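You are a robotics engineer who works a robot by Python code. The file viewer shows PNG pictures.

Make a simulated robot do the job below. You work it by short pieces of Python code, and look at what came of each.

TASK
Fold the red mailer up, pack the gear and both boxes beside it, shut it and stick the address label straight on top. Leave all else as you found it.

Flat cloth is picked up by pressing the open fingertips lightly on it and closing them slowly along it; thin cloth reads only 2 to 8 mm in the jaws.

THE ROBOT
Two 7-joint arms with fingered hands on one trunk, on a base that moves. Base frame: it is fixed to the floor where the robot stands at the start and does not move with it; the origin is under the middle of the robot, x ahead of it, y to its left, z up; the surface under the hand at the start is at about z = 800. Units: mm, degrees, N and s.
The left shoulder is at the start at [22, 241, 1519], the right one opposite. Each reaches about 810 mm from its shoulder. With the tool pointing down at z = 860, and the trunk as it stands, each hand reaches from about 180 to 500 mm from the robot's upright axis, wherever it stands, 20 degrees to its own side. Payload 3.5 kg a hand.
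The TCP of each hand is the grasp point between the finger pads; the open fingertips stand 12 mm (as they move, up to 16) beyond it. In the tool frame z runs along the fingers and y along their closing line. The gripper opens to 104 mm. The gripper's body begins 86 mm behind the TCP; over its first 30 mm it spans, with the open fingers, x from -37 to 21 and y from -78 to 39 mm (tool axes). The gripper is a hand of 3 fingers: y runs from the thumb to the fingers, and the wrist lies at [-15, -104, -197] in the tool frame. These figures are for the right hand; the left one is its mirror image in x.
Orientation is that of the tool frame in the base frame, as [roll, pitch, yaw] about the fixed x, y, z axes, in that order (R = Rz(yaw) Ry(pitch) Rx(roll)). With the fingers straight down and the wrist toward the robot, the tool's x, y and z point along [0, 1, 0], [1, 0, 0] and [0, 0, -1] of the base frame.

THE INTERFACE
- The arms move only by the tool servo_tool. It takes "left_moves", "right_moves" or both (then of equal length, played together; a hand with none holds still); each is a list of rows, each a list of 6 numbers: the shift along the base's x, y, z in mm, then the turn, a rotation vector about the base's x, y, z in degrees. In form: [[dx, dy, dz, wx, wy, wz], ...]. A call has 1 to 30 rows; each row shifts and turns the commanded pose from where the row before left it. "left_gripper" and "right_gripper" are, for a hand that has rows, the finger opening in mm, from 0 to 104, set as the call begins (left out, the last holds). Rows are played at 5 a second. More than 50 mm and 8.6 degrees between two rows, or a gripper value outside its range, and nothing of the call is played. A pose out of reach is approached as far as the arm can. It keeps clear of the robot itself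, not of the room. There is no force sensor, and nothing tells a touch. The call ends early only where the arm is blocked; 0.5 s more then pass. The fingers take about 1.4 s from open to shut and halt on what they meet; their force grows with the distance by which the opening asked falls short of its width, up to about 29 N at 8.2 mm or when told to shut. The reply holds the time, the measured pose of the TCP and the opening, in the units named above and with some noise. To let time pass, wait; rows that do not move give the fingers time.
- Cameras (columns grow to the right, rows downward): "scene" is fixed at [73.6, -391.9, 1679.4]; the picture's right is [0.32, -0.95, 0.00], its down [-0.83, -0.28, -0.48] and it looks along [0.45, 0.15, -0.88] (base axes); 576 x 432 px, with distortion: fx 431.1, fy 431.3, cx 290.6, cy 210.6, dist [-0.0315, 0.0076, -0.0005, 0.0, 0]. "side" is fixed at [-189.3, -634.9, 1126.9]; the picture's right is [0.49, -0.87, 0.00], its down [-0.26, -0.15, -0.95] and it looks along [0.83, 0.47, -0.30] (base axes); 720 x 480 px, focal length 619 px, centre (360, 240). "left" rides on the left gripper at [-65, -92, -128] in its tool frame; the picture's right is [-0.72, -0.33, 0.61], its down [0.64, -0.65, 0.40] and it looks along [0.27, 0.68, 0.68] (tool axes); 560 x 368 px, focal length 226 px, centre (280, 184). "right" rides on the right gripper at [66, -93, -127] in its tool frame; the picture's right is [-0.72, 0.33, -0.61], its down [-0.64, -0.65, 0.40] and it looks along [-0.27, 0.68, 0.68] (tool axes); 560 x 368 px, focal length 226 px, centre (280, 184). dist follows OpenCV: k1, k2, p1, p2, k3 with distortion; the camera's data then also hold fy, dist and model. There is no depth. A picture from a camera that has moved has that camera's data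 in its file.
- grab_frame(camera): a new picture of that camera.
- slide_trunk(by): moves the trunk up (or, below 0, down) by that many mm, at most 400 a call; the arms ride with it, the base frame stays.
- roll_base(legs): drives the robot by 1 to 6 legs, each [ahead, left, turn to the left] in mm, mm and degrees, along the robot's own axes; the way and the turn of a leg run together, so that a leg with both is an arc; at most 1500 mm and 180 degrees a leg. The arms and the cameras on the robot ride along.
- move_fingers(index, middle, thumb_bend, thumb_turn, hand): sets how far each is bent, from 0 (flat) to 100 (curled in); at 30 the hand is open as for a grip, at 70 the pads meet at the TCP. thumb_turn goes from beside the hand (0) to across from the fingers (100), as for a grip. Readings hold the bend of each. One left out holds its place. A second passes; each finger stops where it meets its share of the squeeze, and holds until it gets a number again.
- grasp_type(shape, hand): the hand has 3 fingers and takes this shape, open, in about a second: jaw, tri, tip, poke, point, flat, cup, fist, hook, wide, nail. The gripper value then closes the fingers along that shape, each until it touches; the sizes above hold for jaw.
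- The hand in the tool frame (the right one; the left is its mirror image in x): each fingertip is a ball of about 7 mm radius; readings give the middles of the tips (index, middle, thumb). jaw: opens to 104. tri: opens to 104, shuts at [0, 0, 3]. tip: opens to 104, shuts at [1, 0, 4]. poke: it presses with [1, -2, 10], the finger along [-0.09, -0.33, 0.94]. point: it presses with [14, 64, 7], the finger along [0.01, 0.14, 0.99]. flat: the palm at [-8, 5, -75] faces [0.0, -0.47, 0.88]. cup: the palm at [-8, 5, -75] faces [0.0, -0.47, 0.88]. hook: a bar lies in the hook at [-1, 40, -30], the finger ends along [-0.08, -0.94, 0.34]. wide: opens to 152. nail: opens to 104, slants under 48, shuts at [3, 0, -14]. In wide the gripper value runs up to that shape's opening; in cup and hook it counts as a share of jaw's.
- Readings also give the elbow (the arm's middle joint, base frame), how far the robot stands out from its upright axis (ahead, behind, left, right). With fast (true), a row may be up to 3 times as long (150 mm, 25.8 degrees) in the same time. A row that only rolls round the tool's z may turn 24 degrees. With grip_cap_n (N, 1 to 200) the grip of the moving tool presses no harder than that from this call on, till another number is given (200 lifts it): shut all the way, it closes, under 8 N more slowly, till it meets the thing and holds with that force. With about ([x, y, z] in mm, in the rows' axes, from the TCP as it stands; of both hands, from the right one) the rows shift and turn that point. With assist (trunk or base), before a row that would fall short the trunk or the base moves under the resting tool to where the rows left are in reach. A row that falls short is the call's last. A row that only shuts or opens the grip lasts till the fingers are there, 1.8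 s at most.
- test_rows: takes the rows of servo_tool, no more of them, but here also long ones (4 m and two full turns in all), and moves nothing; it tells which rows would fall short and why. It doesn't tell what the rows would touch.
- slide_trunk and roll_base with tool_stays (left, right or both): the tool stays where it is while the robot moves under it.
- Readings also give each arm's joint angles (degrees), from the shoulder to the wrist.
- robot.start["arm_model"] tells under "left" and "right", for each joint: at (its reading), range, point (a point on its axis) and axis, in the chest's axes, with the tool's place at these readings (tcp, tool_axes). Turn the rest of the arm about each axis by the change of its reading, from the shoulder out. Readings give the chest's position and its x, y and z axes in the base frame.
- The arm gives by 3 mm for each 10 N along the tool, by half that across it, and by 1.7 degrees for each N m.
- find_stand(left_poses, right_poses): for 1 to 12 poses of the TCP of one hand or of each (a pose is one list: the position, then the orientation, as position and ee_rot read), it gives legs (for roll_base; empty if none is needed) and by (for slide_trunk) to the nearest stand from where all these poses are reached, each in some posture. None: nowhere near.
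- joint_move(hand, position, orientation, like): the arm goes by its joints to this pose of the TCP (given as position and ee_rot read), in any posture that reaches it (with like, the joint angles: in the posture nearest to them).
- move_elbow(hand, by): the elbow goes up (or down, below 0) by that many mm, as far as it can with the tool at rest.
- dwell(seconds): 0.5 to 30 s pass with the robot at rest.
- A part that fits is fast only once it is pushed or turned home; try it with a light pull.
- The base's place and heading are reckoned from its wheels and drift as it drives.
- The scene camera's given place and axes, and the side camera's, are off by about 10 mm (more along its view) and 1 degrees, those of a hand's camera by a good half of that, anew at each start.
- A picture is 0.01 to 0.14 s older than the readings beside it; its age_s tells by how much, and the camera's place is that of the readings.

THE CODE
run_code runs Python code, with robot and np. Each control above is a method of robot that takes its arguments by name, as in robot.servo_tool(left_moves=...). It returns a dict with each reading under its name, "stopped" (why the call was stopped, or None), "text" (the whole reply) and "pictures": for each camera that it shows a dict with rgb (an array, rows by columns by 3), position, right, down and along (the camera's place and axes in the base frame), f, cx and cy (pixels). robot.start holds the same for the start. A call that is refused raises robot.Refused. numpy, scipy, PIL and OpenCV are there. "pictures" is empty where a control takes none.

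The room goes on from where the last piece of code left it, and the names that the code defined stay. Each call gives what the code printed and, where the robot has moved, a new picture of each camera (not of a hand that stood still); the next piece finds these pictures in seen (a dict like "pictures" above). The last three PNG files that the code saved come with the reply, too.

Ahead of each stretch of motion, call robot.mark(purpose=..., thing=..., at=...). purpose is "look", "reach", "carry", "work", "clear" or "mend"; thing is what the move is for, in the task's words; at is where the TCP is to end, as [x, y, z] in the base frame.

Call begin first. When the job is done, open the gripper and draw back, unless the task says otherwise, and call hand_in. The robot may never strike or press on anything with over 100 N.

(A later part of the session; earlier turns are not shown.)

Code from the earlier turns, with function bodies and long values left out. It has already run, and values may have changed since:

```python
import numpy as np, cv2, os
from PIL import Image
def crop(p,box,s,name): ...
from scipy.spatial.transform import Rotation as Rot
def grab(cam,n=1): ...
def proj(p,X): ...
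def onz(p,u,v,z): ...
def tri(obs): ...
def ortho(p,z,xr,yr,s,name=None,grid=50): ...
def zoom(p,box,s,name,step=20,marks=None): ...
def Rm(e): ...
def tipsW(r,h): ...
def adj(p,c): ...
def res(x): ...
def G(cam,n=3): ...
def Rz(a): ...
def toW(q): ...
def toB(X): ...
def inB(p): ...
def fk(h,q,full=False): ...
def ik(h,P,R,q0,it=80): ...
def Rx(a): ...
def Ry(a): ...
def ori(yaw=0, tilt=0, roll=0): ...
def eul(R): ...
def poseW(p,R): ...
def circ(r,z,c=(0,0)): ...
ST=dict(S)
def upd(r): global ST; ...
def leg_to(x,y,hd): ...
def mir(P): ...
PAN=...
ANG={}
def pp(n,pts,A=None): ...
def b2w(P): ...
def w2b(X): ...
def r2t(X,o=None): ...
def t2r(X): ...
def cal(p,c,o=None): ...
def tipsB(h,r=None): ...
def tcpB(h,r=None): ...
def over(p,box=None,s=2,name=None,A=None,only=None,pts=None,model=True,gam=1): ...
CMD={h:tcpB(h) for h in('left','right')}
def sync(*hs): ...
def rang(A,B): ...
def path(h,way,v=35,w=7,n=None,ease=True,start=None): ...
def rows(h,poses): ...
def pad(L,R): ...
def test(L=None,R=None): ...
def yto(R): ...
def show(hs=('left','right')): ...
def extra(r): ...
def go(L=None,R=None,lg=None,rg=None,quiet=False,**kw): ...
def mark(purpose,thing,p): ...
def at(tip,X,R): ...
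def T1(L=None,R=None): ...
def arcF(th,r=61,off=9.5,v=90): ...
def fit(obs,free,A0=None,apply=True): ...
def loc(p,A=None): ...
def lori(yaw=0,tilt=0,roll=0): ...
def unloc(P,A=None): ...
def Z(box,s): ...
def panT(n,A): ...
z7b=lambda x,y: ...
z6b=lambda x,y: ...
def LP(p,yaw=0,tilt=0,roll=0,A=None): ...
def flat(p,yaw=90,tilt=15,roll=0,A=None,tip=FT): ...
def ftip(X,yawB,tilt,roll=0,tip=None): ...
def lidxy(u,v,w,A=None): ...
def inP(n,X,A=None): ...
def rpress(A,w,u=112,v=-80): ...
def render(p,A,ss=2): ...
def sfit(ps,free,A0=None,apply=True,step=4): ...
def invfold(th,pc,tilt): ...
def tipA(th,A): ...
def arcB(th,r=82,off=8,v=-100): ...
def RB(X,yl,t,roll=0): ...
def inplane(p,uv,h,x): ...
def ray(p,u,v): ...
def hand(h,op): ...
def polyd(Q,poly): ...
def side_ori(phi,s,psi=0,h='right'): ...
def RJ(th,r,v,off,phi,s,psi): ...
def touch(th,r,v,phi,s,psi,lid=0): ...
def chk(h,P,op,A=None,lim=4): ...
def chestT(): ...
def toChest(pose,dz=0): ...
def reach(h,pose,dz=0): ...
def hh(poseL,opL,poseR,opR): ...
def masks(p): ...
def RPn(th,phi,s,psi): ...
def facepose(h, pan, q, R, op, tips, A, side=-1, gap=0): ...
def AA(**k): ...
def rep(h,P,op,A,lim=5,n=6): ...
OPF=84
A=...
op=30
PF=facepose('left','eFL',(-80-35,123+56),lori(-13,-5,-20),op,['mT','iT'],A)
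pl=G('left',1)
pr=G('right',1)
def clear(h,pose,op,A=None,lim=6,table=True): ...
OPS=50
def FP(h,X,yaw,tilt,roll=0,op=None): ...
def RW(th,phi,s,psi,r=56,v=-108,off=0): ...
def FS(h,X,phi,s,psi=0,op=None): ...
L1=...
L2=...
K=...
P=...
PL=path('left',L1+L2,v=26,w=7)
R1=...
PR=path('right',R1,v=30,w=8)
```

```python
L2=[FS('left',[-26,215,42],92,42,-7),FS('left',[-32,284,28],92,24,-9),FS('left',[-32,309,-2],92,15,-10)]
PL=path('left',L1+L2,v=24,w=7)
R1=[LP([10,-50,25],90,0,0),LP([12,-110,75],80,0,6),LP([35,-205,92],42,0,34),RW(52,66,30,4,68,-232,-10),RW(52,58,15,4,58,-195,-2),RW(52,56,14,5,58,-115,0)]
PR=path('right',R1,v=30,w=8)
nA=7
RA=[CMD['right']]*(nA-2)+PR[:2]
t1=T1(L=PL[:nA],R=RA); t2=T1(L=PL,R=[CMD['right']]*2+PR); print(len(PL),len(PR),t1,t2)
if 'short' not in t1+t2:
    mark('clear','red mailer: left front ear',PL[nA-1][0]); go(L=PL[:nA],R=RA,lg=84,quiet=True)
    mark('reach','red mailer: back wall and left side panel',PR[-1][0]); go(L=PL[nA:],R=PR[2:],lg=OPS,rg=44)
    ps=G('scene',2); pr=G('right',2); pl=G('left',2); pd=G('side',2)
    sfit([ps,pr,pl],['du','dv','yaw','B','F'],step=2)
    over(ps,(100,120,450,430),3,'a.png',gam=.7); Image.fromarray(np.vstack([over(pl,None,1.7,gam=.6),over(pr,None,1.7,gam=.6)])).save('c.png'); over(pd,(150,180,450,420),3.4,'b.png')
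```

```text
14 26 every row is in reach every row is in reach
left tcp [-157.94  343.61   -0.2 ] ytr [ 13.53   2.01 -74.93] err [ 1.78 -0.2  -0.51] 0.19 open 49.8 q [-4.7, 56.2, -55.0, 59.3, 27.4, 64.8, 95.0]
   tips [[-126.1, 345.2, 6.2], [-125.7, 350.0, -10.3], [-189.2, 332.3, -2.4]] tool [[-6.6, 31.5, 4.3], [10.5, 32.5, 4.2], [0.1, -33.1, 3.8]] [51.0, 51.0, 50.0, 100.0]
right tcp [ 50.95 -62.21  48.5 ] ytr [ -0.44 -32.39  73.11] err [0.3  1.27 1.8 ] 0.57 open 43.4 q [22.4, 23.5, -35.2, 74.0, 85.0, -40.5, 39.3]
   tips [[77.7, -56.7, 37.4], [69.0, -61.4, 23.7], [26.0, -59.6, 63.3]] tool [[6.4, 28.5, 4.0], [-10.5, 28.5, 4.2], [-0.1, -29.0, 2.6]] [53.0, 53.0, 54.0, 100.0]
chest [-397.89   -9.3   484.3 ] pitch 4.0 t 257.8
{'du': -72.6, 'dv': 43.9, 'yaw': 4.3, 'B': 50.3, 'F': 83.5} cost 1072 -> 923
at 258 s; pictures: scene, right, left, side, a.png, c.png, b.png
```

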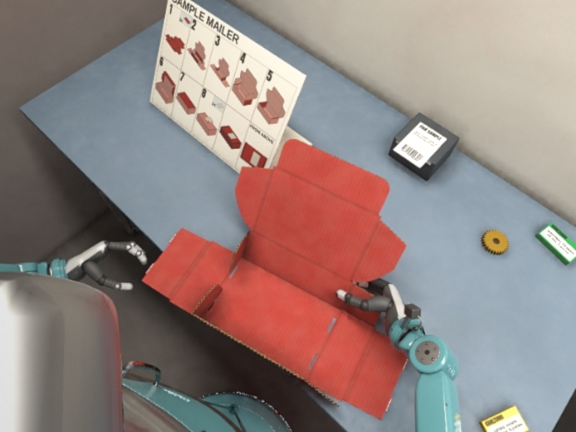

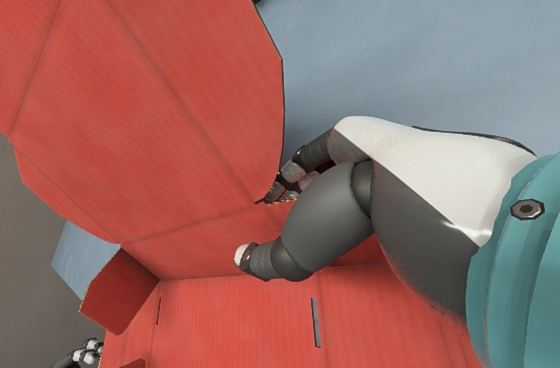

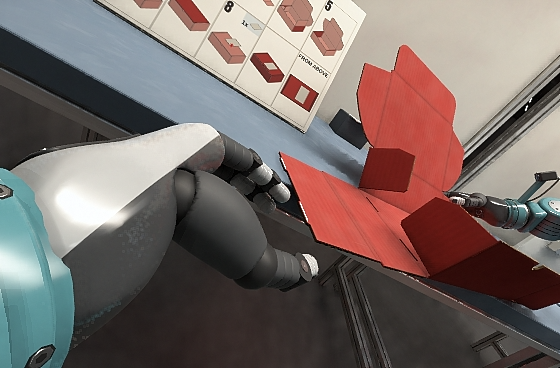

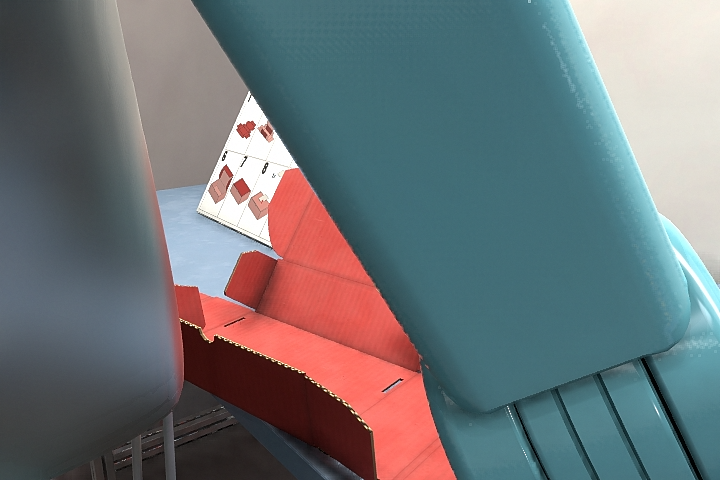

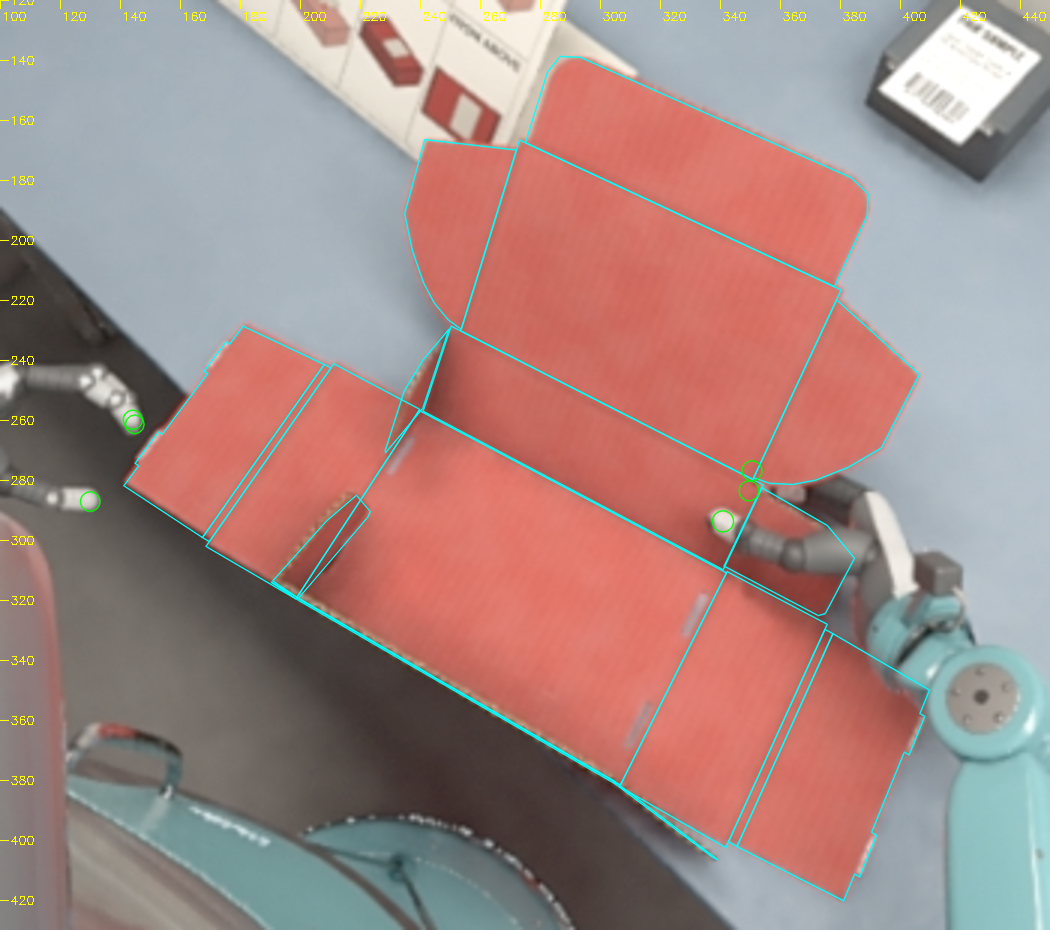

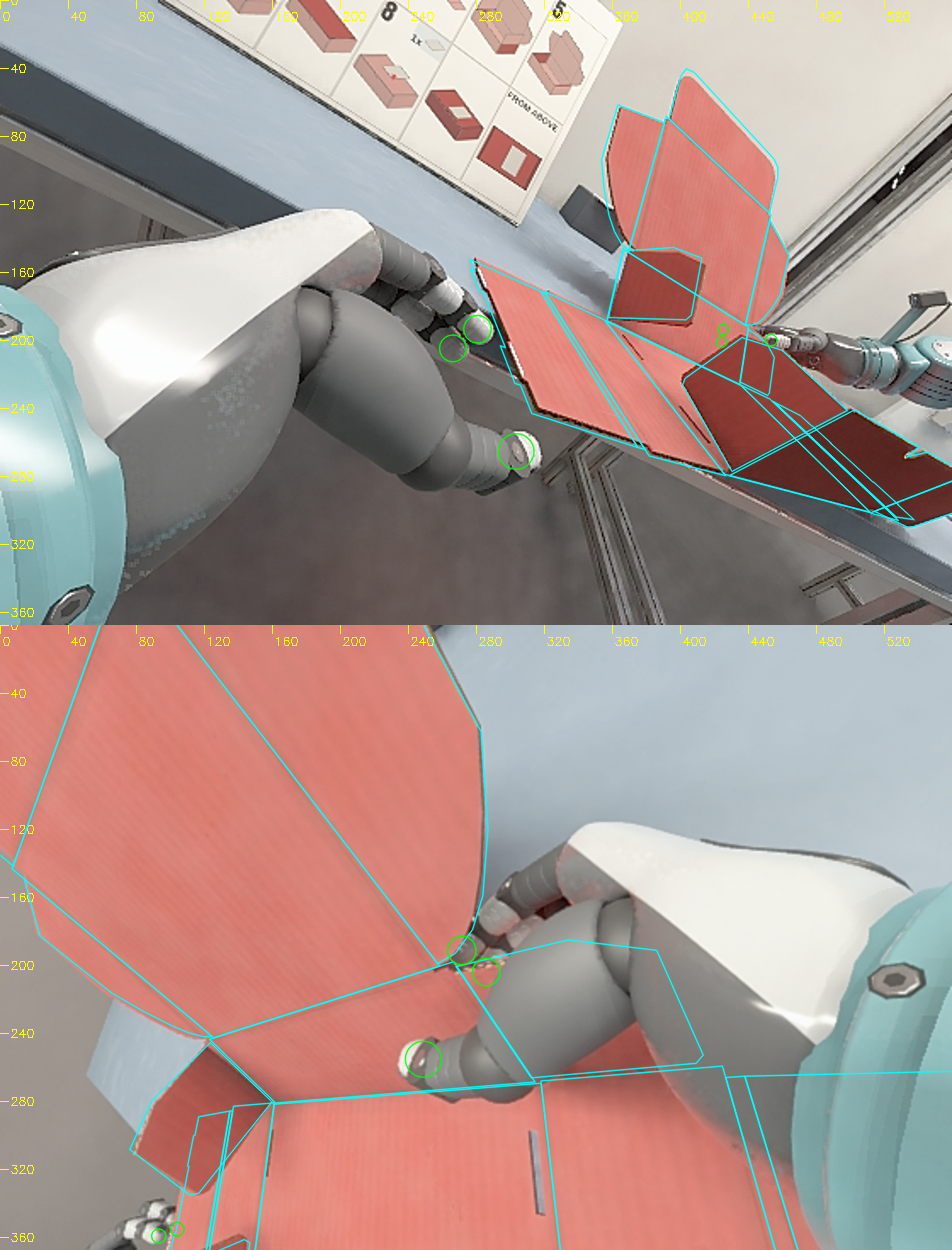

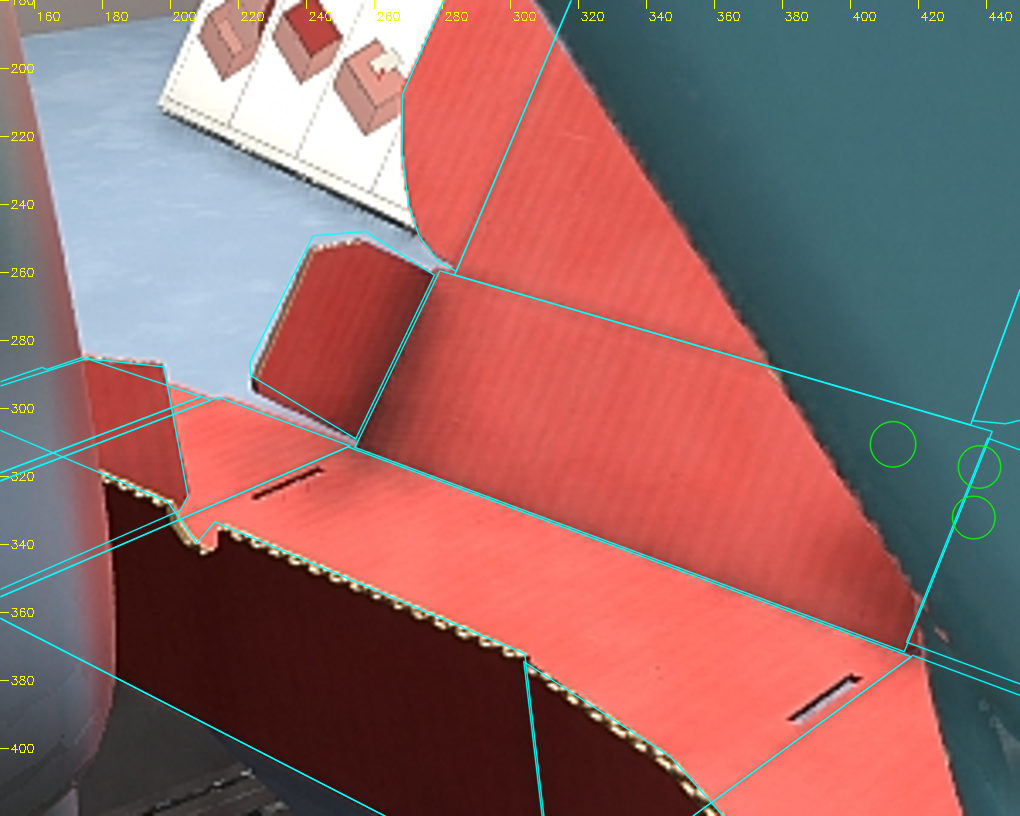

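```python
P=CMD['right']
mark('work','red mailer: pinch the back wall and hold it upright',P[0])
go(R=[P],rg=0,grip_cap_n=200)
tt=np.array(ST['right_fingertips']); PT=np.array([-1,(tt[:2,1].mean()+tt[2,1])/2,3]); print(PT)
pm,Rm=tcpB('right'); pc=unloc(pm+Rm@PT); rP=np.hypot(pc[0]-80,pc[2]-1); vP=pc[1]; print(pc,rP,np.degrees(np.arctan2(pc[2]-1,pc[0]-80)))
off=CMD['right'][0]-pm
def RPn(th,phi,s,psi,dw=0):
    p,R=at(PT,loc(arcB(th,rP,0,vP)),side_ori(phi,s,psi)); return (p+off*[1,1,0]+[0,0,-1.8+dw],R)
Wd=[RPn(68,71,16,3),RPn(85,88,19,1,-1.5)]
for th,P in zip((68,85),Wd): print(clear('right',P,3,AA(B=th),lim=6))
PD=path('right',Wd,v=7,w=4.5); t=T1(R=PD); print(len(PD),t)
if 'every row' in t and ST['right_opening']<12:
    go(R=PD)
    ANG.update(B=83)
    ps=G('scene',2); pr=G('right',2); pl=G('left',2)
    sfit([ps,pr,pl],['du','dv','yaw','B','lid'],step=2)
    over(ps,(100,120,450,430),3,'a.png',gam=.7); Image.fromarray(np.vstack([over(pl,None,1.7,gam=.6),over(pr,None,1.7,gam=.6)])).save('c.png')
```

```text
right tcp [ 50.71 -62.47  48.7 ] ytr [ -0.34 -32.39  73.11] err [0.05 1.01 2.  ] 0.53 open 0.2 q [22.3, 23.5, -35.2, 74.1, 85.0, -40.5, 39.4]
   tips [[56.0, -57.0, 51.4], [48.6, -63.6, 38.2], [42.5, -60.3, 53.1]] tool [[6.5, 3.0, 3.8], [-9.9, 3.8, 1.8], [0.0, -9.3, 2.2]] [70.0, 71.0, 68.0, 100.0]
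chest [-398.06   -9.45  484.3 ] pitch 4.0 t 260.2
[-1.   -2.95  3.  ]
[ 111.67 -112.51   48.74] 57.28699395362626 56.4379952563482
{'tT-B': -1.6, 't-B': 1.6, 't-eBR': 2.7, 'palm-eBR': 3.2, 'iT-B': 3.3, 'tT-eBR': 3.9, 'mT-B': 4.1, 'i-B': 5.4}
{'tT-B': -1.2, 't-B': 1.8, 't-eBR': 2.7, 'iT-B': 2.8, 'mT-B': 3.7, 'palm-eBR': 3.9, 'tT-eBR': 3.9, 'i-B': 5.2, 'mT-eBR': 5.8}
9 every row is in reach
Traceback (most recent call last):
  File "code85", line 13, in <module>
    go(R=PD)
    ~~^^^^^^
  File "code11", line 53, in go
    if not quiet: show([h for h,x in(('left',L),('right',R)) if x])
                  ~~~~^^^^^^^^^^^^^^^^^^^^^^^^^^^^^^^^^^^^^^^^^^^^^
  File "code11", line 36, in show
    p,R=tcpB(h); print(h,'tcp',p,'ytr',yto(R),'err',p-CMD[h][0],round(rang(R,CMD[h][1]),2),'open',ST[h+'_opening'],'q',ST[h+'_joint angles'])
        ~~~~^^^
  File "code10", line 47, in tcpB
    return w2b(r2t(r[h+'_position'])),Rz(ODO[2]-BA)@Rm(r[h+'_ee_rot'])
                                                    ~~^^^^^^^^^^^^^^^^
TypeError: 'numpy.ndarray' object is not callable
at 262 s; pictures: scene, right, side
```

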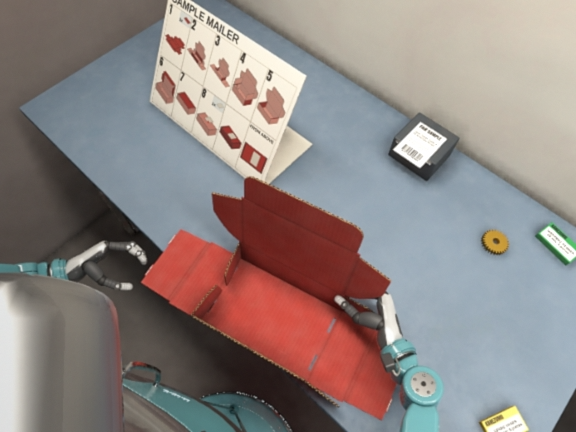

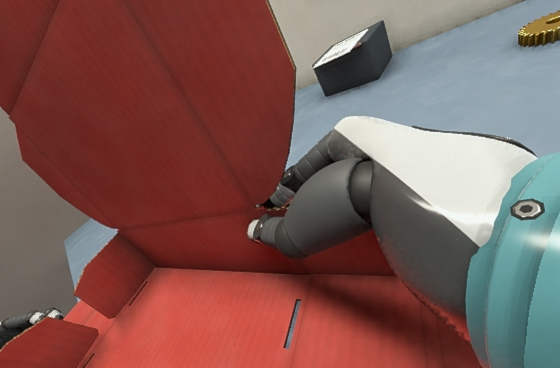

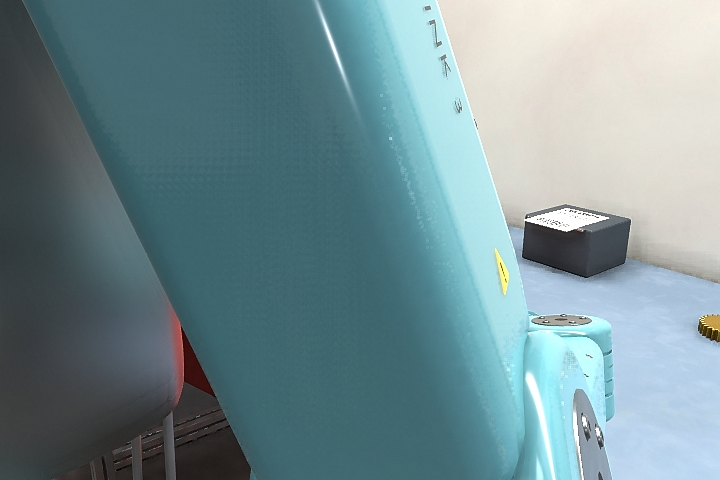

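```python
def Rm(e): return Rot.from_euler('xyz',e,degrees=True).as_matrix()
show()
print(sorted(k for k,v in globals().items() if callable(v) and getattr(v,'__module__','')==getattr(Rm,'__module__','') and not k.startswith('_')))
ANG.update(B=83)
ps=G('scene',2); pr=G('right',2); pl=G('left',2)
sfit([ps,pr,pl],['du','dv','yaw','B','lid'],step=2)
over(ps,(100,120,450,430),3,'a.png',gam=.7); Image.fromarray(np.vstack([over(pl,None,1.7,gam=.6),over(pr,None,1.7,gam=.6)])).save('c.png')
```

```text
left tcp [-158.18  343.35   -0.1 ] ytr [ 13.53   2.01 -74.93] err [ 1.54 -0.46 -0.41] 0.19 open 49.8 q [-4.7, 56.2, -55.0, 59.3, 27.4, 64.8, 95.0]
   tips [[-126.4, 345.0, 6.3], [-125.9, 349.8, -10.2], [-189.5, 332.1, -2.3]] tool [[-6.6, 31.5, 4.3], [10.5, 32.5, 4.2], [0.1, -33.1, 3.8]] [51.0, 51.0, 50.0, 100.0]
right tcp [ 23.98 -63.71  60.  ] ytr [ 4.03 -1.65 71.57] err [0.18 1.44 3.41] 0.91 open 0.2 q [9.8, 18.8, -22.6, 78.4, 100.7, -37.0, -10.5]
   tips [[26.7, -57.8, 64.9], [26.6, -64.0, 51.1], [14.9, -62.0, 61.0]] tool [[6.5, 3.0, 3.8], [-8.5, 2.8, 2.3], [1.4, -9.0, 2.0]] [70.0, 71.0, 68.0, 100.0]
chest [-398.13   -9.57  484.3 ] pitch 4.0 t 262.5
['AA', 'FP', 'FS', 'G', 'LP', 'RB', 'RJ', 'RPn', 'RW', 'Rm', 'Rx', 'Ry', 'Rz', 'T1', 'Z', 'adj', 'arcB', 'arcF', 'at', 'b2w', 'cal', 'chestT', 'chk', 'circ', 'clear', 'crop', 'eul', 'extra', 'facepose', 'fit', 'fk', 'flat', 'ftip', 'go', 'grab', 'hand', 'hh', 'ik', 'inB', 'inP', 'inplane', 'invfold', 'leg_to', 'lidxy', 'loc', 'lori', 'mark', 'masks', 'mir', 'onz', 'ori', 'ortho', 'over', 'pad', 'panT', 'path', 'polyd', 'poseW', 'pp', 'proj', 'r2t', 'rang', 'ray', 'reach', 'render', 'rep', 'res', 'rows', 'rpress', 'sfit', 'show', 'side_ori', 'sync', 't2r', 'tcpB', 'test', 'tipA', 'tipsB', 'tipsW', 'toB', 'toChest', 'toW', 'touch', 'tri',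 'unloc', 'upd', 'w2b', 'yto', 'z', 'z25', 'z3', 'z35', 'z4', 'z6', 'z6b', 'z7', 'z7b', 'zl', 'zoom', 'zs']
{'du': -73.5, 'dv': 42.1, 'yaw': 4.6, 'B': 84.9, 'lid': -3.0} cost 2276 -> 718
at 262 s; pictures: a.png, c.png
```

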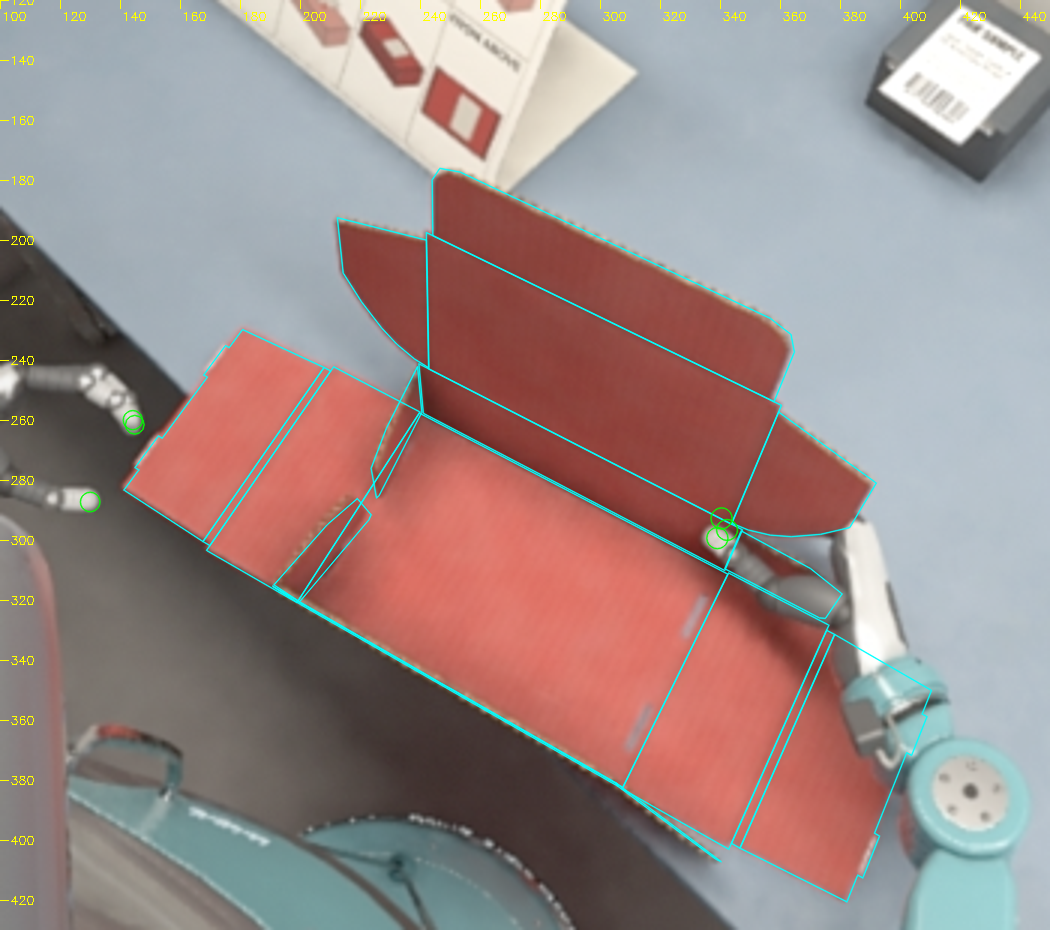

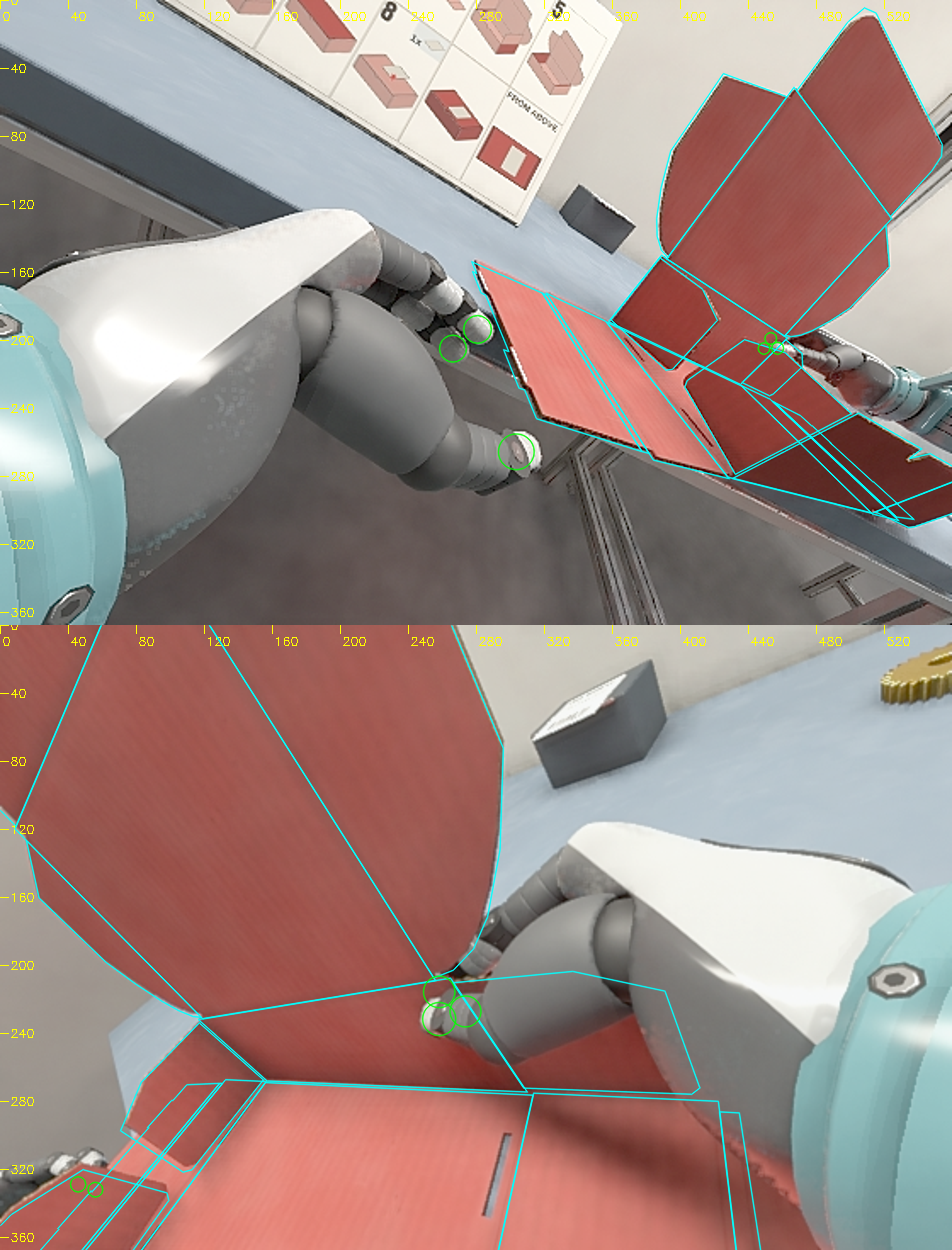

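```python
def SA(o,f,sd='L',**k): return AA(**{'o'+sd:o,'s'+sd:(f-o)/2,'i'+sd:(f-o)/2},**k)
def flapP(o,f,u,s_,phi,s,psi,op=None,h='left'):
    sd='L' if h=='left' else 'R'; sg=1 if h=='left' else -1
    return facepose(h,'i'+sd,(u,sg*(209+s_)),side_ori(phi,s,psi,h),OPS if op is None else op,['iT','mT'],SA(o,f,sd))
KL=[FS('left',[-33,295,-23],93,14,-10),FS('left',[-33,258,-24],96,13,-9),flapP(15,24,-33,47,108,13,-7),flapP(33,54,-35,46,135,18,-4),flapP(48,88,-37,45,165,26,-1)]
for P,(o,f) in zip(KL,[(0,0),(0,0),(15,24),(33,54),(48,88)]): rep('left',P,OPS,SA(o,f),lim=10)
PL=path('left',KL,v=18,w=7); t=T1(L=PL); print(len(PL),t)
if 'every row' in t:
    mark('work','red mailer: raise the left side wall',PL[-1][0]); go(L=PL); show(['right'])
    ANG.update(oL=48,sL=20,iL=20)
    ps=G('scene',2); pr=G('right',2); pl=G('left',2)
    sfit([ps,pr,pl],['du','dv','yaw','B','oL','iL'],step=2)
    over(ps,(100,120,450,430),3,'a.png',gam=.7); Image.fromarray(np.vstack([over(pl,None,1.7,gam=.6),over(pr,None,1.7,gam=.6)])).save('c.png')
```

```text
[-65. 293. -21.] reach 548 {'iT-iL': 9.3} 
   [-65. 257. -24.] reach 544 {'i-iL': -3.0, 'iT-iL': 8.4} 
   [-62. 256.  20.] reach 530 {'i-iL': -0.1, 'iT-iL': -0.0} 
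   [-54. 239.  55.] reach 529 {'iT-iL': -0.0, 'i-iL': 1.9} 
   [-40. 207.  81.] reach 519 {'iT-iL': -0.0, 'mT-iL': 2.4, 'i-iL': 4.1, 'm-iL': 6.4} 
18 every row is in reach
left tcp [-128.13  245.01   82.5 ] ytr [-53.35  60.17 -27.77] err [ 1.83 -0.7   1.94] 0.28 open 50.0 q [11.2, 53.3, -50.9, 64.9, -5.2, 83.8, 52.8]
   tips [[-124.7, 227.3, 109.5], [-108.1, 230.4, 106.4], [-137.5, 254.8, 52.1]] tool [[-6.6, 31.5, 4.3], [10.5, 32.5, 4.2], [0.1, -33.1, 3.8]] [51.0, 51.0, 50.0, 100.0]
chest [-398.2    -9.28  484.3 ] pitch 4.0 t 266.5
right tcp [ 22.89 -63.86  59.9 ] ytr [ 4.34 -1.59 71.47] err [-0.92  1.29  3.31] 0.66 open 0.2 q [9.9, 18.8, -22.6, 78.3, 100.8, -37.2, -10.6]
   tips [[25.6, -58.0, 64.8], [25.5, -64.2, 51.0], [13.8, -62.2, 60.8]] tool [[6.5, 3.0, 3.8], [-8.5, 2.8, 2.3], [1.4, -9.0, 2.0]] [70.0, 71.0, 68.0, 100.0]
chest [-398.2    -9.28  484.3 ] pitch 4.0 t 266.5
{'du': -79.7, 'dv': 36.2, 'yaw': 7.7, 'B': 84.5, 'oL': 55.5, 'iL': -7.6} cost 4195 -> 581
at 267 s; pictures: scene, left, side, a.png, c.png
```

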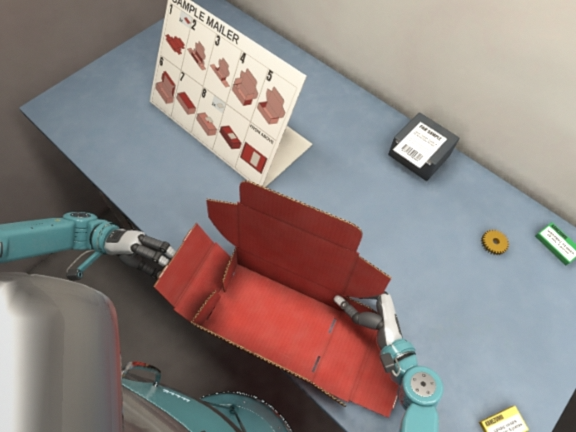

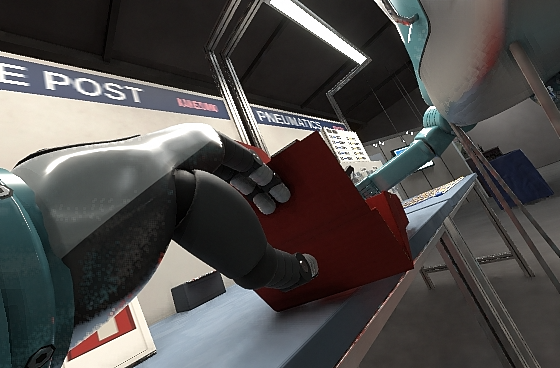

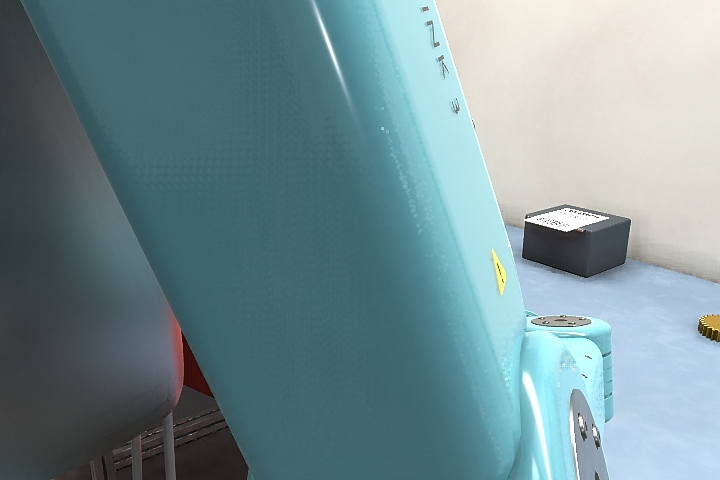

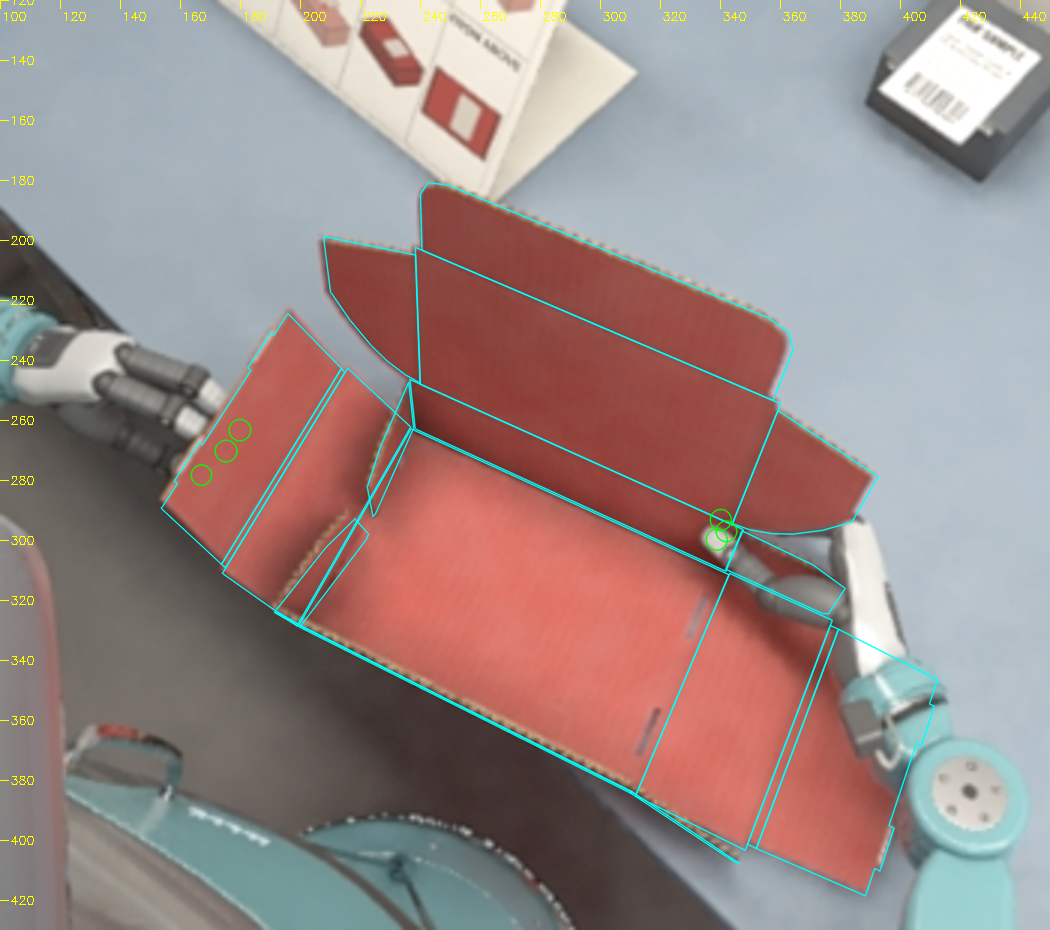

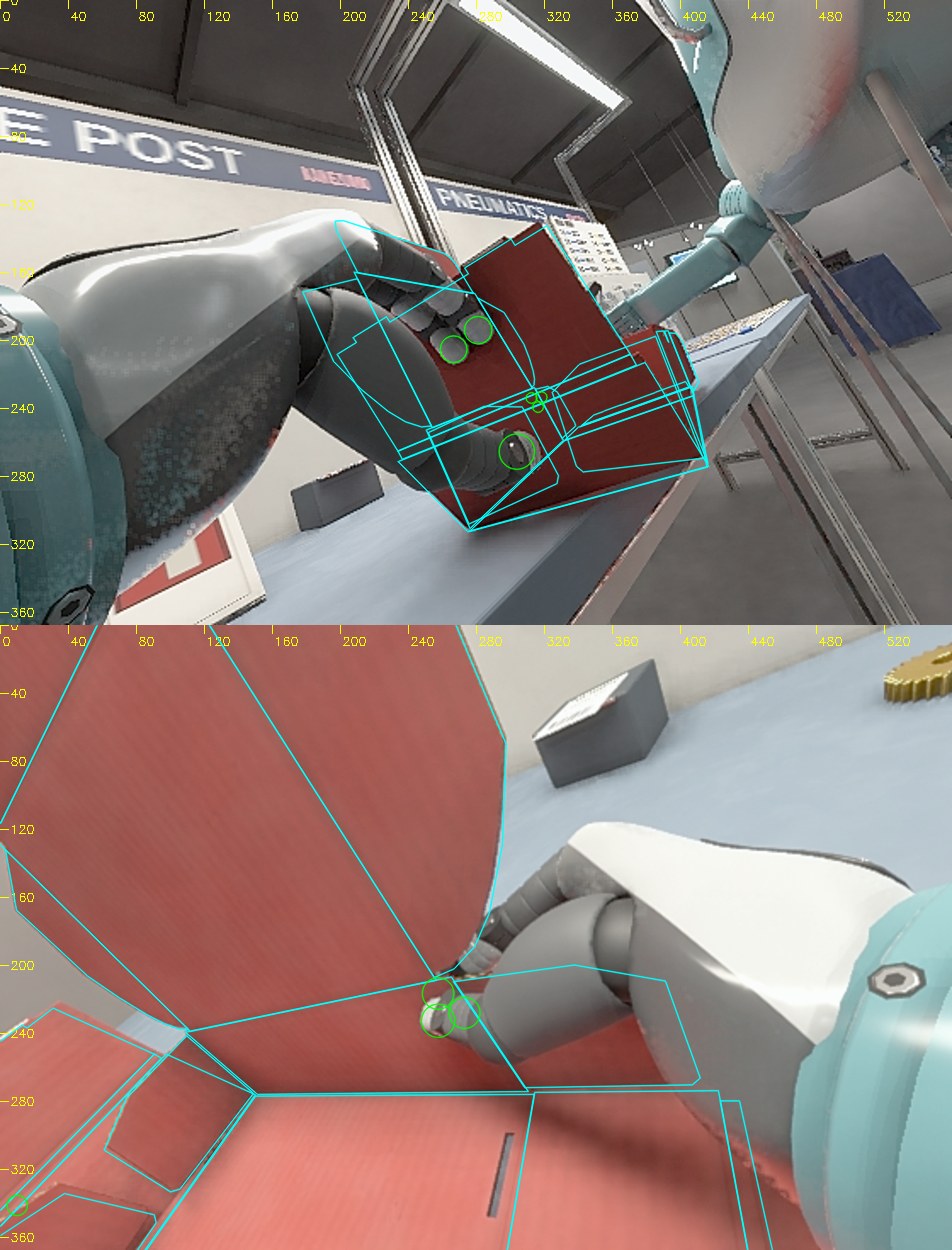

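```python
ANG.update(sL=6,iL=6)
print(unloc(tipsB('left')))
KL=[FS('left',[8,162,115],178,29,0),FS('left',[24,130,116],180,30,0),FS('left',[32,108,113],180,30,0)]
for P,(o,f) in zip(KL,[(70,92),(80,112),(86,130)]): rep('left',P,OPS,SA(o,f),lim=10)
PL=path('left',KL,v=12,w=6); t=T1(L=PL); print(len(PL),t)
if 'every row' in t:
    mark('work','red mailer: raise the left side wall',PL[-1][0]); go(L=PL); show(['right'])
    ANG.update(oL=84,sL=22,iL=22)
    ps=G('scene',2); pr=G('right',2); pl=G('left',2)
    sfit([ps,pr,pl],['du','dv','yaw','B','oL','iL'],step=2)
    over(ps,(100,120,450,430),3,'a.png',gam=.7); Image.fromarray(np.vstack([over(pl,None,1.7,gam=.6),over(pr,None,1.7,gam=.6)])).save('c.png')
    print(unloc(tipsB('left')))
```

```text
[[-18.88 195.36 109.46]
 [ -2.05 196.28 106.41]
 [-27.9  224.43  52.09]]
   [  4. 181.  89.] reach 513 {'iT-iL': 1.1, 'mT-iL': 1.4, 'i-iL': 5.2, 'm-iL': 5.5} 
   [ 22. 149.  90.] reach 511 {'iT-iL': -4.3, 'mT-iL': -4.3, 'm-iL': 1.4, 'i-iL': 1.4} 
   [ 29. 127.  87.] reach 513 {'iT-iL': -6.0, 'mT-iL': -6.0, 'm-iL': 0.5, 'i-iL': 0.5, 'tT-oL': 2.5, 't-oL': 7.7} 
11 every row is in reach
left tcp [-68.02 167.39  87.1 ] ytr [-82.53  59.8   -0.2 ] err [-0.43  1.11 -0.07] 0.49 open 50.0 q [22.4, 45.2, -52.7, 67.1, -16.1, 74.9, 50.5]
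   tips [[-71.2, 147.2, 112.0], [-54.4, 149.9, 113.6], [-69.7, 180.7, 56.6]] tool [[-5.8, 31.4, 4.4], [11.2, 32.5, 3.2], [0.1, -33.1, 3.8]] [51.0, 51.0, 50.0, 100.0]
chest [-398.32   -9.2   484.3 ] pitch 4.0 t 269.2
right tcp [ 23.64 -65.33  59.5 ] ytr [ 4.24 -1.6  71.37] err [-0.16 -0.18  2.91] 0.66 open 0.2 q [9.9, 18.8, -22.6, 78.3, 100.8, -37.2, -10.5]
   tips [[26.2, -60.1, 64.6], [26.2, -65.7, 50.6], [14.5, -63.7, 60.4]] tool [[6.5, 2.8, 3.1], [-8.5, 2.8, 2.3], [1.4, -9.0, 2.0]] [70.0, 71.0, 68.0, 100.0]
chest [-398.32   -9.2   484.3 ] pitch 4.0 t 269.2
{'du': -79.3, 'dv': 37.5, 'yaw': 7.4, 'B': 84.0, 'oL': 84.3, 'iL': 22.6} cost 792 -> 662
[[ 22.13 107.8  112.04]
 [ 39.13 108.24 113.56]
 [ 28.   140.75  56.58]]
at 269 s; pictures: scene, left, side, a.png, c.png
```

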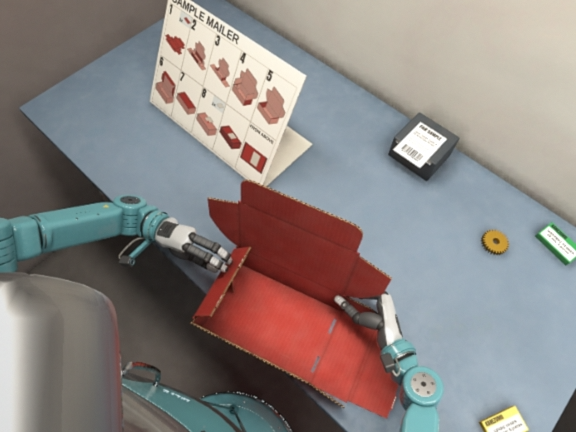

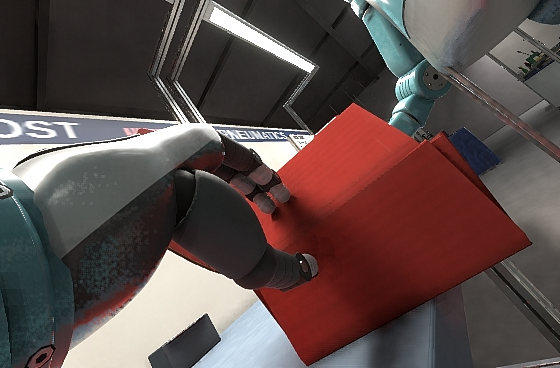

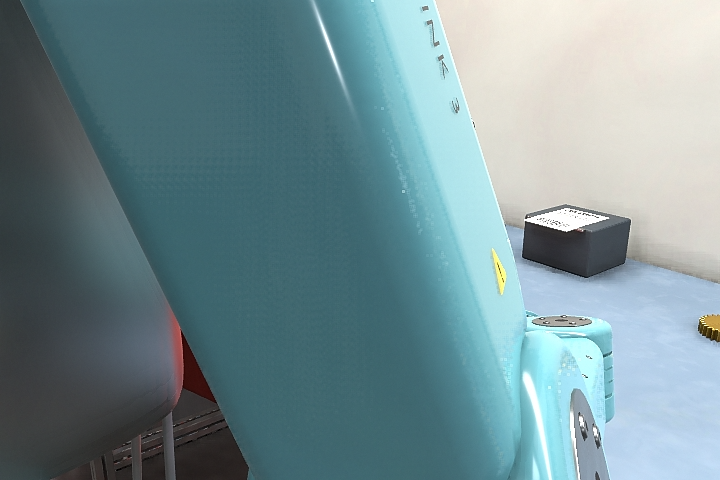

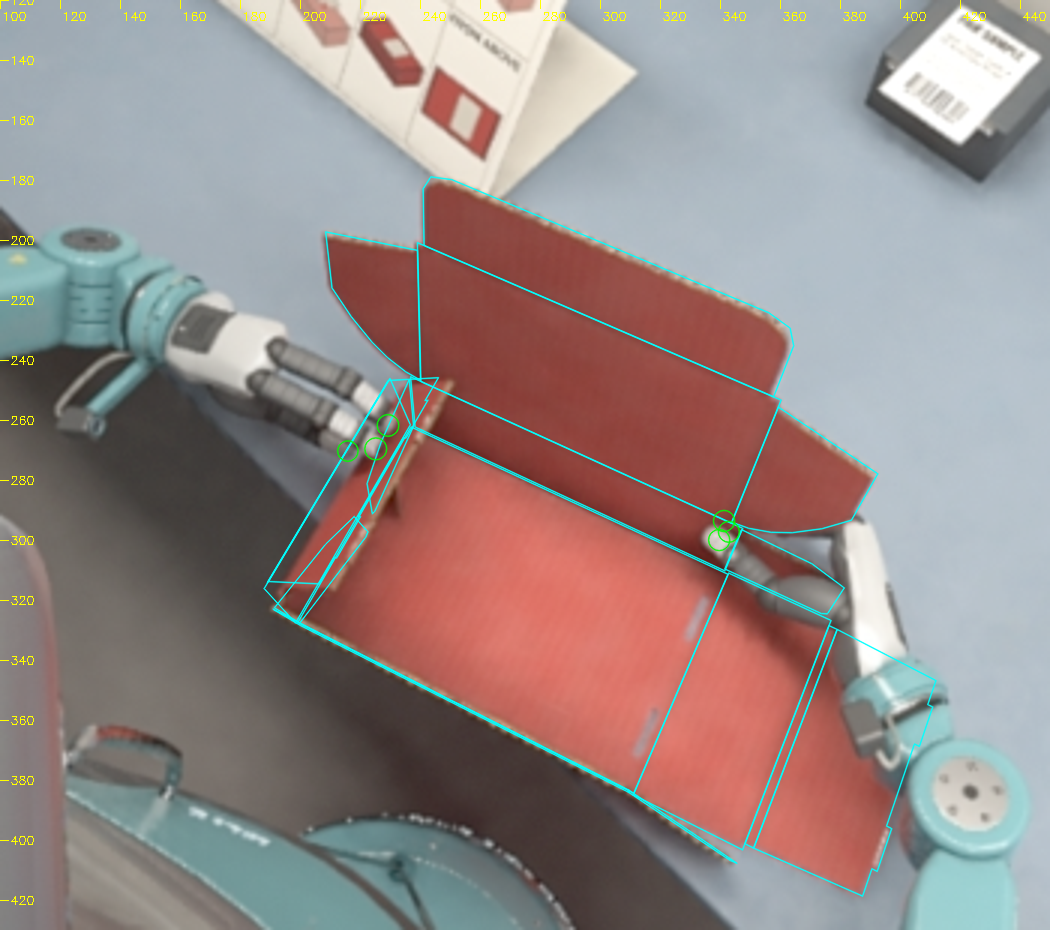

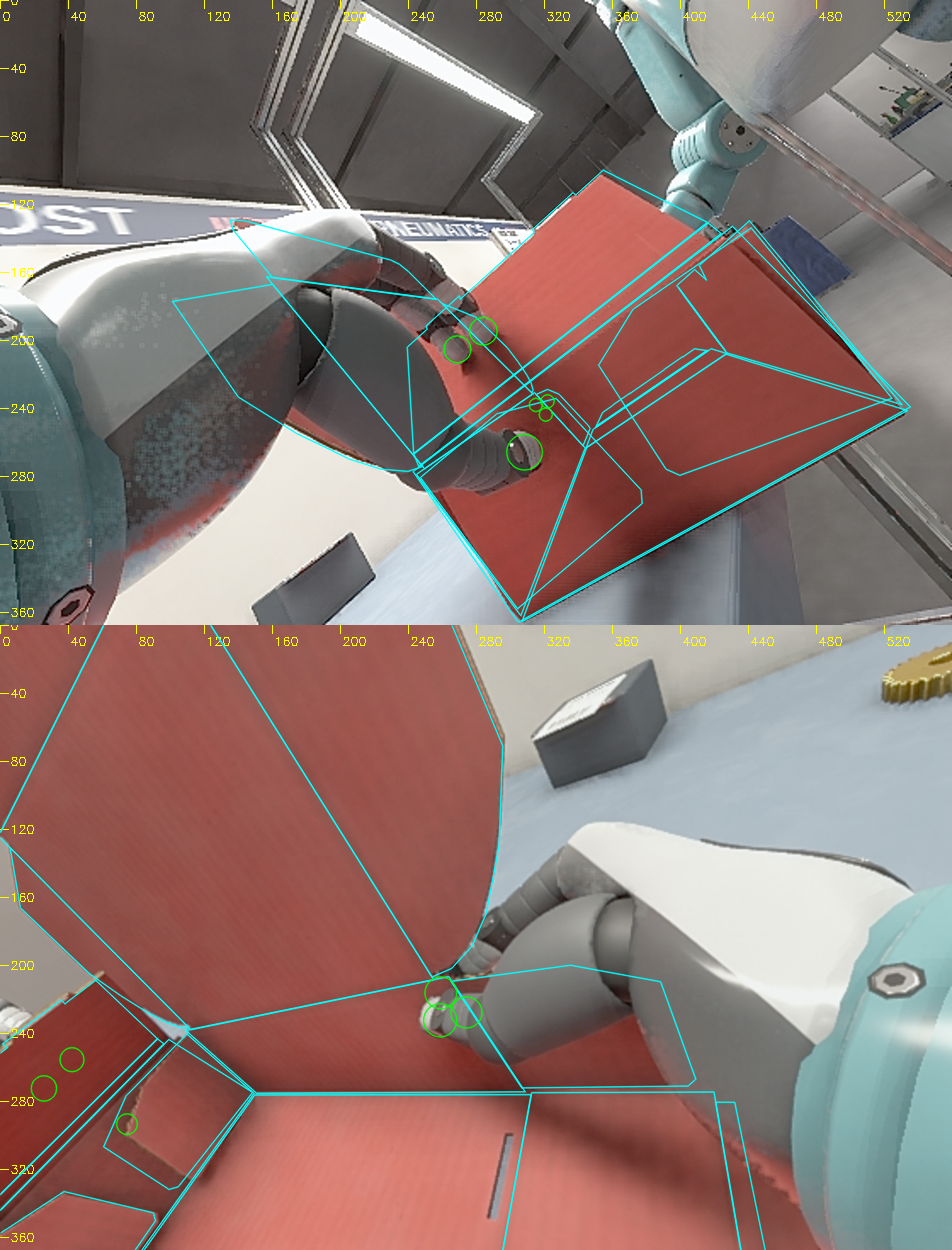

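```python
over(ps,(175,230,275,340),9,'a.png',model=False,gam=.7)
over(pl,(230,80,560,368),3.2,'b.png',model=False,gam=.8)
over(pr,(0,170,200,368),5,'c.png',model=False,gam=.7)
```

```text
at 269 s; pictures: a.png, b.png, c.png
```

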